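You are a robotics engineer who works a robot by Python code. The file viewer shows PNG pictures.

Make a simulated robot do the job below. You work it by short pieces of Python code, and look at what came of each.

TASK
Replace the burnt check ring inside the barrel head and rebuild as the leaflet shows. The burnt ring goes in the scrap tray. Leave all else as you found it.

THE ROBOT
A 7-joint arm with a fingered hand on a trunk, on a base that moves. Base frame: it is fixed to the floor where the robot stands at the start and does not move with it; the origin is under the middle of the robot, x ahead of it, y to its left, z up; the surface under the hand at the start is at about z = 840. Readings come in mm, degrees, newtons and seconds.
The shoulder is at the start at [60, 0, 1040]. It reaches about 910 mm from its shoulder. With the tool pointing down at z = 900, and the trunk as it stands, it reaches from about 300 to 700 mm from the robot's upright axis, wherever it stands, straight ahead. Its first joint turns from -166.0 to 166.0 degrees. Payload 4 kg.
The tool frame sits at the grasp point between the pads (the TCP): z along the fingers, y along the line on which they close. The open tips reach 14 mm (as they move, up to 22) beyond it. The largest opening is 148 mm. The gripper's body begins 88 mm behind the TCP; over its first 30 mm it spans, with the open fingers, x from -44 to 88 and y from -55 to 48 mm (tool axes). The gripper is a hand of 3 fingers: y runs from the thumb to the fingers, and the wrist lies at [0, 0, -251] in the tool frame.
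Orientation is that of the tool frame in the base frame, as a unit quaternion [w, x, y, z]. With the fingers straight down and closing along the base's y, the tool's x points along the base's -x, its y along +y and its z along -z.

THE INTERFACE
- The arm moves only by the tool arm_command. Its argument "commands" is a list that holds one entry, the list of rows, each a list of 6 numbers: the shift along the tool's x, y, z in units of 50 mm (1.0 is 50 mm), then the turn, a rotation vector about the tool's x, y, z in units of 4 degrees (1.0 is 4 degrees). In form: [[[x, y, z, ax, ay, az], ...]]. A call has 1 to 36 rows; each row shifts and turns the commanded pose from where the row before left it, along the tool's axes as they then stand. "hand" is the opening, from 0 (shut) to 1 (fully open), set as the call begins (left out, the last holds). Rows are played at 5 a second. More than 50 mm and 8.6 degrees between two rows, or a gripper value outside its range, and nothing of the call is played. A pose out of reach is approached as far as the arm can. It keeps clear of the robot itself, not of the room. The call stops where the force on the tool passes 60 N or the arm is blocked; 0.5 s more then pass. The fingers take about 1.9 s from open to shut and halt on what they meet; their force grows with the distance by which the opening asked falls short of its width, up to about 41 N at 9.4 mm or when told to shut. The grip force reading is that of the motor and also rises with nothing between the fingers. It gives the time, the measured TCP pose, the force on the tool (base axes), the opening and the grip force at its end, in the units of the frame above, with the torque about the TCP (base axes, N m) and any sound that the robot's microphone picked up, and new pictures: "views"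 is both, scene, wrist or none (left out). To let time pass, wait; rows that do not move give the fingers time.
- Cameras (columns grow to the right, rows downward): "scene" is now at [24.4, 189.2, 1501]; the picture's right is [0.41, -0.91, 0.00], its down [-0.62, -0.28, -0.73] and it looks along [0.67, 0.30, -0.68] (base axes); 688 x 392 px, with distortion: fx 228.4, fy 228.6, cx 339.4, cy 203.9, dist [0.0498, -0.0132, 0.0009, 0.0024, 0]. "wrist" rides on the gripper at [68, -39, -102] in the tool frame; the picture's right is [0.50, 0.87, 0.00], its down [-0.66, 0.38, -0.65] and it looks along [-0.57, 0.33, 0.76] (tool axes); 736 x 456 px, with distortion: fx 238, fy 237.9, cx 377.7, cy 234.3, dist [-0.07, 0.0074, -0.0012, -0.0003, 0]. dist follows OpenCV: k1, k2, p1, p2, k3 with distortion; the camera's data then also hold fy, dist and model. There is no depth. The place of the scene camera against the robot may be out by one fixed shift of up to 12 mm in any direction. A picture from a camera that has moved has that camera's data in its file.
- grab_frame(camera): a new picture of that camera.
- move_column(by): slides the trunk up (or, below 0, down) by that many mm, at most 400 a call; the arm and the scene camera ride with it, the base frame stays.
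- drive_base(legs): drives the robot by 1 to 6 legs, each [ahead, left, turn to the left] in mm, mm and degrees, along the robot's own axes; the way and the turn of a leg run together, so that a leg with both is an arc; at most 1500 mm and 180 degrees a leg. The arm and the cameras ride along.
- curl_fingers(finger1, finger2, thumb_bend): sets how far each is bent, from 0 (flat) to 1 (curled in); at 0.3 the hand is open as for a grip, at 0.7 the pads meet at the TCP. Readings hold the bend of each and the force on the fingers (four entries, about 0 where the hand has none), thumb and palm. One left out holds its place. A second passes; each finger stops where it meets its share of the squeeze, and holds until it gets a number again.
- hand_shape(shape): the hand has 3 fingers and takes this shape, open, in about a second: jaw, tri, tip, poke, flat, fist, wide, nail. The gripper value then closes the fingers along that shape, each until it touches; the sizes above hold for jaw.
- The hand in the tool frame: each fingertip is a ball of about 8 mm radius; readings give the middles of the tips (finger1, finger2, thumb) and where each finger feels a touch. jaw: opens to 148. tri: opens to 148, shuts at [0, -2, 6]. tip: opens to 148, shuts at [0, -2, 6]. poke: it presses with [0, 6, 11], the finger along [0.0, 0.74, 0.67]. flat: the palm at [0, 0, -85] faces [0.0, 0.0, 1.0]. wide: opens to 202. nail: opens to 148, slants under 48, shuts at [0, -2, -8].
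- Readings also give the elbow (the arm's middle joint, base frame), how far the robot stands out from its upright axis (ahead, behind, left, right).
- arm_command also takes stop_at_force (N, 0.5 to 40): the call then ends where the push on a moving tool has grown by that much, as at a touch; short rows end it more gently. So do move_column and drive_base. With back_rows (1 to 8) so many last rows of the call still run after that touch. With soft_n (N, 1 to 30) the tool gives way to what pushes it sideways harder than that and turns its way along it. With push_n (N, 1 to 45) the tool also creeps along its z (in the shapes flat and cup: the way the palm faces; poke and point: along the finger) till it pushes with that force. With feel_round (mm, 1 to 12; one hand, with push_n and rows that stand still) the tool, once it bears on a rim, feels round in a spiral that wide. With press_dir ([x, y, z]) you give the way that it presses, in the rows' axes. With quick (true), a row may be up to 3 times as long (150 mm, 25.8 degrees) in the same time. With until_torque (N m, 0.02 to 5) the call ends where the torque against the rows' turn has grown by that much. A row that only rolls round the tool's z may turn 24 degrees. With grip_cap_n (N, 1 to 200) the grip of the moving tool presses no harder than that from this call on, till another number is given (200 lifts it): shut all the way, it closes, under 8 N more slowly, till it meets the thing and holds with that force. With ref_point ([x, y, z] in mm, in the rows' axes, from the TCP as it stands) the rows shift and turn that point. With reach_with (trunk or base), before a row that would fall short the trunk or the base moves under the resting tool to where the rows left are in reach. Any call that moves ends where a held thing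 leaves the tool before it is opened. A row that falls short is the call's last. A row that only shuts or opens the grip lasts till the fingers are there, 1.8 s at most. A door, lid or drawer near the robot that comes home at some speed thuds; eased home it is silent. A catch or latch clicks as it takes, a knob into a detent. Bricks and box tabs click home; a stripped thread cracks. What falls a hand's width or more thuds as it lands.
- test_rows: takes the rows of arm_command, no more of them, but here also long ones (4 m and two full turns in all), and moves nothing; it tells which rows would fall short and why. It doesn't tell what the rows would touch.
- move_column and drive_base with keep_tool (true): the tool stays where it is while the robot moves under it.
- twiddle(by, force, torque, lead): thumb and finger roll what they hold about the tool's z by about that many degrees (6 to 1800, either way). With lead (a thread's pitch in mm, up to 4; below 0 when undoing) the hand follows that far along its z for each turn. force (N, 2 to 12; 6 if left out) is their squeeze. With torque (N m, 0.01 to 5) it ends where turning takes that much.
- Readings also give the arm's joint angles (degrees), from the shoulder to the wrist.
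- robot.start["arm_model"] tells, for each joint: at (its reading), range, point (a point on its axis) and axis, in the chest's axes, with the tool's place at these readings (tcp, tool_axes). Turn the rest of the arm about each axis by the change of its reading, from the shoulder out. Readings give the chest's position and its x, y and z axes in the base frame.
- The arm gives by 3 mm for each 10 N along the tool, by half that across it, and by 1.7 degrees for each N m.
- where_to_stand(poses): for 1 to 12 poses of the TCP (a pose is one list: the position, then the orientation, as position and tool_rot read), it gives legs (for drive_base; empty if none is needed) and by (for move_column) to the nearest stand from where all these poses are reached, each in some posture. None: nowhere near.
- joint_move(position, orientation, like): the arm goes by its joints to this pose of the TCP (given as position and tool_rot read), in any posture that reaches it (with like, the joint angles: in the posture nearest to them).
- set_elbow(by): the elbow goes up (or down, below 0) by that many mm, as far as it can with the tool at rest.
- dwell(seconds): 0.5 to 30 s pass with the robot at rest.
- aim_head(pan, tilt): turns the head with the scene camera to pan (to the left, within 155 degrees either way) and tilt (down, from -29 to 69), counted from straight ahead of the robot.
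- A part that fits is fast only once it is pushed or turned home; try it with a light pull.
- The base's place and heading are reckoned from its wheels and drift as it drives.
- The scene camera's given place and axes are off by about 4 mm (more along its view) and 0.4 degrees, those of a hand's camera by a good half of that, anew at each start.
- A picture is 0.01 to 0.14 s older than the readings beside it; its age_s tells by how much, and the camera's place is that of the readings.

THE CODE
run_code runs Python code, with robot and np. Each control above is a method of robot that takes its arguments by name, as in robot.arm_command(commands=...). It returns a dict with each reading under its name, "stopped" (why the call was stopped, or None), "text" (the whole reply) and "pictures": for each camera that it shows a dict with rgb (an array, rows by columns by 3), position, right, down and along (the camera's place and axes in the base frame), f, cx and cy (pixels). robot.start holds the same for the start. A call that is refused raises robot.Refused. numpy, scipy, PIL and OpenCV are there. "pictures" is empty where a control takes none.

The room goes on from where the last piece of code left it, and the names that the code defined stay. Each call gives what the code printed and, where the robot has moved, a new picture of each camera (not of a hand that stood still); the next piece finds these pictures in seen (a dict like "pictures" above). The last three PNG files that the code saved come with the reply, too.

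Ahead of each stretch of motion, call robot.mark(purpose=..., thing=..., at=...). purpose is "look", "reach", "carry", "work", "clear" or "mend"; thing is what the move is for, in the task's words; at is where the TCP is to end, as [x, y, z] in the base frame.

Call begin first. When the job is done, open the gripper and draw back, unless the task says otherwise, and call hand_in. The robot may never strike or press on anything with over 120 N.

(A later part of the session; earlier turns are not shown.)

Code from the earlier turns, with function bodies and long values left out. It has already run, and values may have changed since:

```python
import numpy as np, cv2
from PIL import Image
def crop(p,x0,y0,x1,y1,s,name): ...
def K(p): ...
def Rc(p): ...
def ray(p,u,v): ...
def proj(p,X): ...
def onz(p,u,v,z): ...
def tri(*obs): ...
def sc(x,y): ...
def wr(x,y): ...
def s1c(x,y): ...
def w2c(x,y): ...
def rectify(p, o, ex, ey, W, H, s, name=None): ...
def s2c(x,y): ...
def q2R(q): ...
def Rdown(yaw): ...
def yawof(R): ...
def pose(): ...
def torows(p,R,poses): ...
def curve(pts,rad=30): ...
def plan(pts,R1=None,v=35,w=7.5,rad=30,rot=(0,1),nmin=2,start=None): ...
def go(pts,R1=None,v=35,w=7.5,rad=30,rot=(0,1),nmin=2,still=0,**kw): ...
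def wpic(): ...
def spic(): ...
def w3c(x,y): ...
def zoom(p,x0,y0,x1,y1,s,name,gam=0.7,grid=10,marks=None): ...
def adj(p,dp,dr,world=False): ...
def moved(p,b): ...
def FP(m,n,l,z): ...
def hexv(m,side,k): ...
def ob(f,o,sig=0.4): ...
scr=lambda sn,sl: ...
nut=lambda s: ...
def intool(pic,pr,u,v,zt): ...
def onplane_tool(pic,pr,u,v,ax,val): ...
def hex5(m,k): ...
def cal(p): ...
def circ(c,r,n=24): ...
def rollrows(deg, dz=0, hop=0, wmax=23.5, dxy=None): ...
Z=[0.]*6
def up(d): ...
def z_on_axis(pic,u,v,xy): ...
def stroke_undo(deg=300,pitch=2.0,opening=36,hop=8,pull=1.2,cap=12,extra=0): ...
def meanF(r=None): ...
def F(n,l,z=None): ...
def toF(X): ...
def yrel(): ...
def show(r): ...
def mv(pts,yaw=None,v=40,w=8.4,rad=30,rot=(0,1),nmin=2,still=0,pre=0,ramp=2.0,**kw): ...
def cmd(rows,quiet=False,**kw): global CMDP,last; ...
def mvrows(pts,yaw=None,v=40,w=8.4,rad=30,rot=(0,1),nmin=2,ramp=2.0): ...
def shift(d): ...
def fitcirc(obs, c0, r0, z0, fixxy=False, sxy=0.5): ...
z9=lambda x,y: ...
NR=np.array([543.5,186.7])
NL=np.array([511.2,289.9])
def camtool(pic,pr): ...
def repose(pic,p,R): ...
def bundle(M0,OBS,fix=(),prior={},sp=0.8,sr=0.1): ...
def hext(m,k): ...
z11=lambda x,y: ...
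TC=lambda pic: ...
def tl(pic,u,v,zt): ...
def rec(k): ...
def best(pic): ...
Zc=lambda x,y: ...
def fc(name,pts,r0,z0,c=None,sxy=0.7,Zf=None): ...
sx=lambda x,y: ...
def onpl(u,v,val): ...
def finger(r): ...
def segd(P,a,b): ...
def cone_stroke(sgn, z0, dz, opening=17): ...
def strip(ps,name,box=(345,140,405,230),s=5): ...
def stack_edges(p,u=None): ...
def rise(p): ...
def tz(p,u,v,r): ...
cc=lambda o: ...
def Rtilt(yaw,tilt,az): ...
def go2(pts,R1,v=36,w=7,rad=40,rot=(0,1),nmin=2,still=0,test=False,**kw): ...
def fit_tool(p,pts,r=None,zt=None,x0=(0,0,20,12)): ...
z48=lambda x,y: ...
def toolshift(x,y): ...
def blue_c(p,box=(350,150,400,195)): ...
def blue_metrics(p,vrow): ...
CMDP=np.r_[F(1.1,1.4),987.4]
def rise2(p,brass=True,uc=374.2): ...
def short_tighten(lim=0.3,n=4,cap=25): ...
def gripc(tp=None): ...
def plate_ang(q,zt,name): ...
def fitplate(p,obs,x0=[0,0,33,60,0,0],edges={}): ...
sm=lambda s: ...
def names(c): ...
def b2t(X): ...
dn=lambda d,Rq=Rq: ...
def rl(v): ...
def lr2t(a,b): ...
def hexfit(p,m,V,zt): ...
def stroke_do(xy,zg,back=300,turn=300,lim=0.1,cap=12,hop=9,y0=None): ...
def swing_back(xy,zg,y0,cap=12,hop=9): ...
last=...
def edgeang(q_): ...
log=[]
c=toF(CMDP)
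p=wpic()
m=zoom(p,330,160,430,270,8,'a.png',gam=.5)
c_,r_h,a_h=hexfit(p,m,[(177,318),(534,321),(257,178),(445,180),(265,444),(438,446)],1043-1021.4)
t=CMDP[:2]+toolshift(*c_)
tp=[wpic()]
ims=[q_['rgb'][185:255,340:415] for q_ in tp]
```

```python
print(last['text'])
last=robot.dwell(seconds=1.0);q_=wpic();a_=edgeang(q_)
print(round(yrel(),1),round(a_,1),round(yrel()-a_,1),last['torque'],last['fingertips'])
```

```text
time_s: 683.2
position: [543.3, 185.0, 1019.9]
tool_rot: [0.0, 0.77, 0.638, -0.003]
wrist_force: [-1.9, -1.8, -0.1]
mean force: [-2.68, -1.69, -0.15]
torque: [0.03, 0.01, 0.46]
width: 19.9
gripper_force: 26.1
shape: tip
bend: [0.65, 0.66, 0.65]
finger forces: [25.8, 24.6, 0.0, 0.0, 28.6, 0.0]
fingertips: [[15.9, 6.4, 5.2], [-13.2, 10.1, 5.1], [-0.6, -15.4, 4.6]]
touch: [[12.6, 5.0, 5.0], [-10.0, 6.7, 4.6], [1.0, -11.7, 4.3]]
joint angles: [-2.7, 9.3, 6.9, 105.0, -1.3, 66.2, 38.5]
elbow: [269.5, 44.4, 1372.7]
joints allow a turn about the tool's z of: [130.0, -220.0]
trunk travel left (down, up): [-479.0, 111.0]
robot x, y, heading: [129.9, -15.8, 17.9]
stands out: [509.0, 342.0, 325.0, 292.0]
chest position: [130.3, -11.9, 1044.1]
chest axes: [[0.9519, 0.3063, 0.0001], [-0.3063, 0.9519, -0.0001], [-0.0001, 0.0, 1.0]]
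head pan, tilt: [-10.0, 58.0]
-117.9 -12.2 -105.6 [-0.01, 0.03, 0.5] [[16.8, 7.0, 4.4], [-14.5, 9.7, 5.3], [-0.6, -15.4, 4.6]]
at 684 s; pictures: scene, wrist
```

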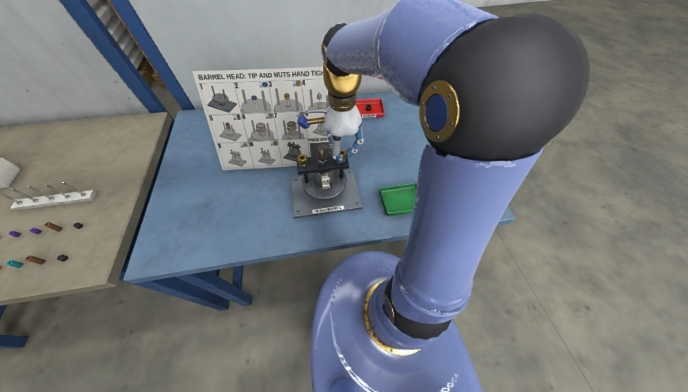

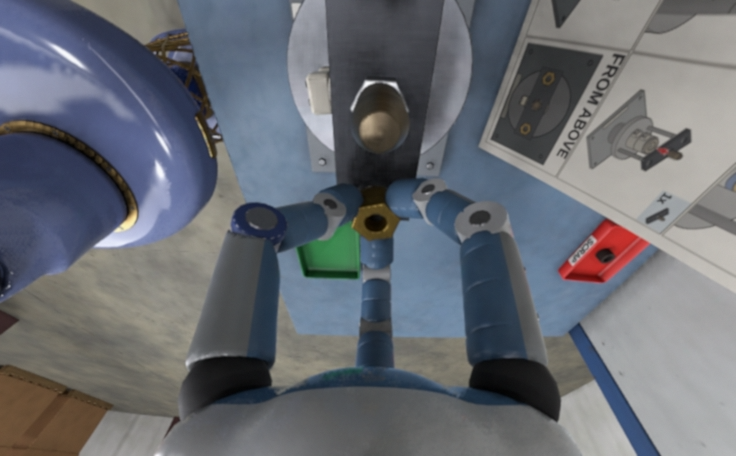

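```python
robot.mark(purpose='clear',thing='barrel head (finished)',at=[float(v) for v in F(-120,-10,1075)])
r=cmd([[0,0,-0.01,0,0,-6/4],up(4),up(9)],hand=30/148,quiet=True)
c=toF(CMDP)
r=mv([F(c[0],c[1],1062)],yaw=yrel(),v=14,quiet=True)
r=mv([F(c[0]-5,c[1],1085),F(-120,-10,1080)],yaw=-30,v=22,rad=15,rot=(0.1,1),still=3,hand=1.0)
p=wpic();m=zoom(p,260,170,490,340,5,'a.png',gam=.55)
s_=spic();ms=zoom(s_,270,85,440,225,6,'b.png')
```

```text
t 689.4 pos [417.0, 192.1, 1080.1] F-frame [-119.1  -11.3] yaw -29.8 tilt [-0.1, 0.1] F [-0.1, 0.21, 0.09] T [-0.01, 0.02, -0.03] w 147.6 gf 0.1 stop None
      cmd [-119.8  -10.3 1080. ]
at 689 s; pictures: scene, wrist, a.png, b.png
```

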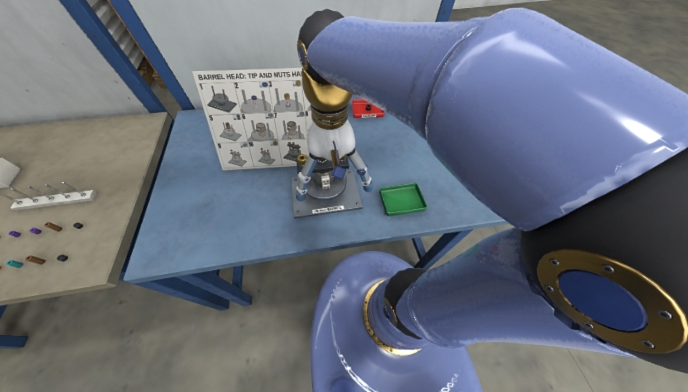

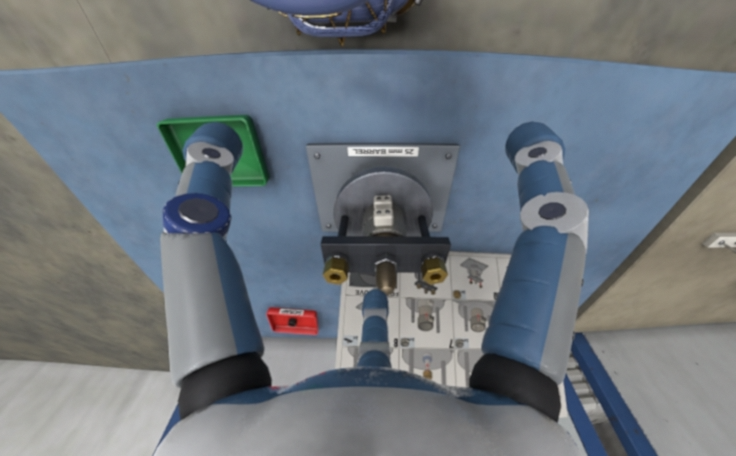

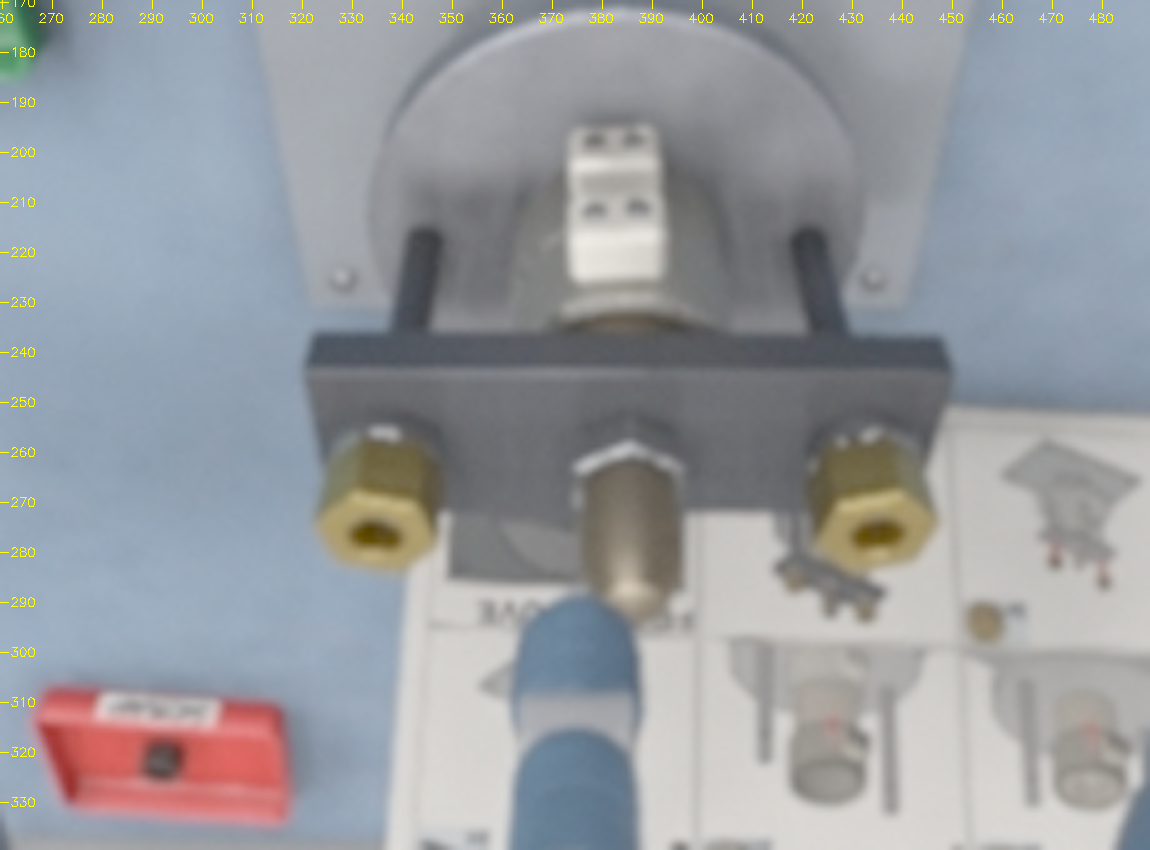

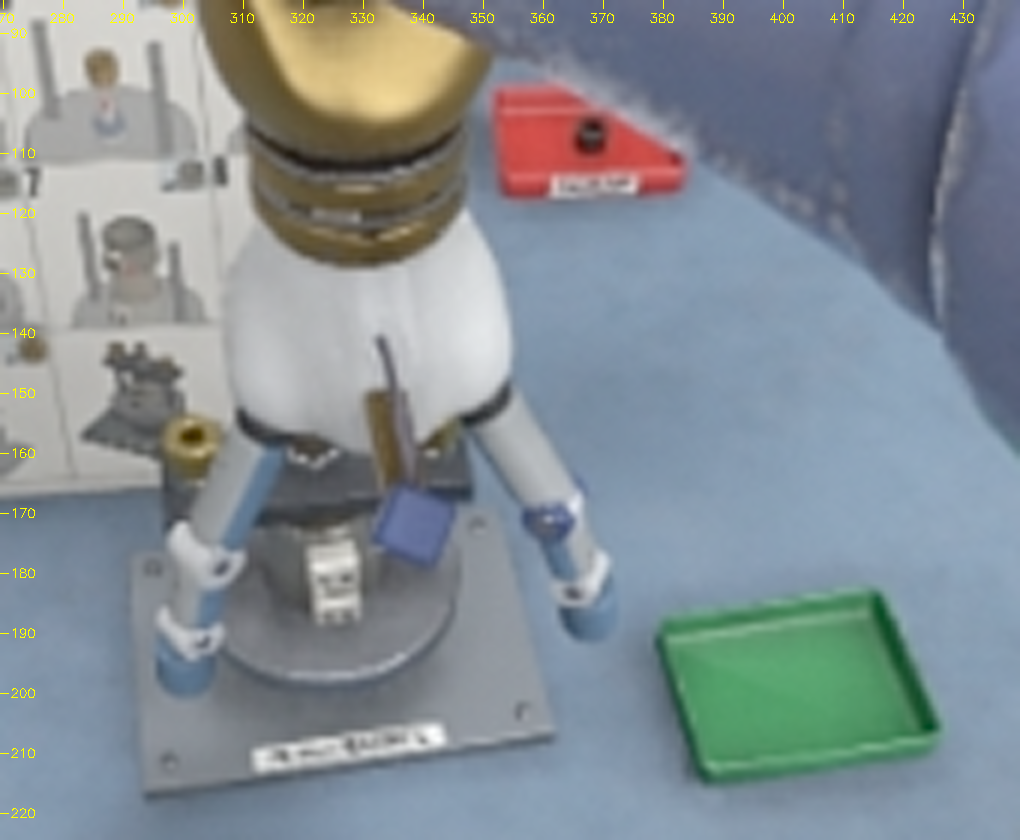

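```python
pc=cal(p)
for nm,(a,b),xy in [('right nut top',(376,533),NR),('left nut top',(877,534),NL)]:
    print(nm,z_on_axis(p,*m(a,b)[1:],xy))
for nm,(a,b) in [('plate corner R',(305,368)),('plate corner L',(953,371))]:
    print(nm,toF(onz(pc,*m(a,b)[1:],995)))
robot.mark(purpose='clear',thing='barrel head (finished)',at=[float(v) for v in F(-125,-10,1150)])
r=mv([F(-125,-10,1150)],yaw=-30,v=22)
```

```text
right nut top (np.float64(1019.8), 0.2)
left nut top (np.float64(1020.4), 0.2)
plate corner R [-25.5 -70.  995. ]
plate corner L [-24.4  71.4 995. ]
t 691.1 pos [411.2, 189.5, 1149.8] F-frame [-125.4  -12.1] yaw -29.9 tilt [-0.1, 0.1] F [-0.4, -0.1, 0.3] T [-0.01, -0.04, 0.02] w 147.6 gf 0.1 stop None
      cmd [-125.1  -10.5 1150. ]
at 691 s; pictures: scene, wrist
```

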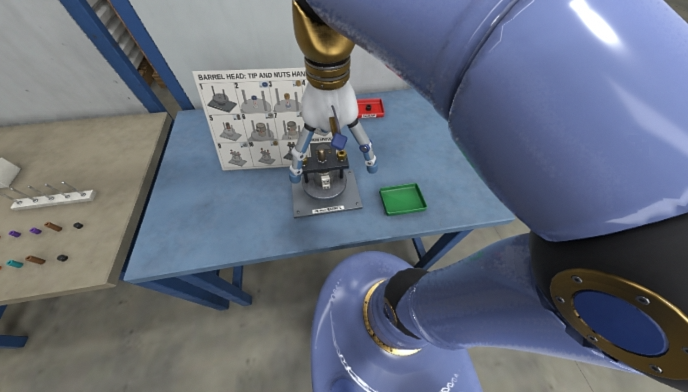

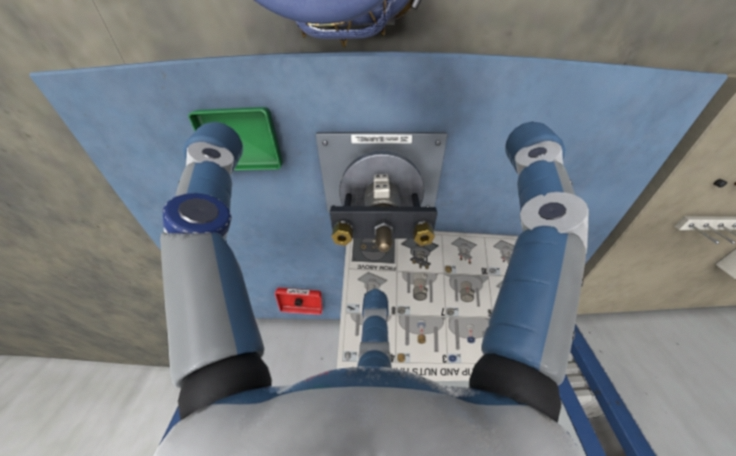

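Request:
hand_in()

```text
Handed in.
```

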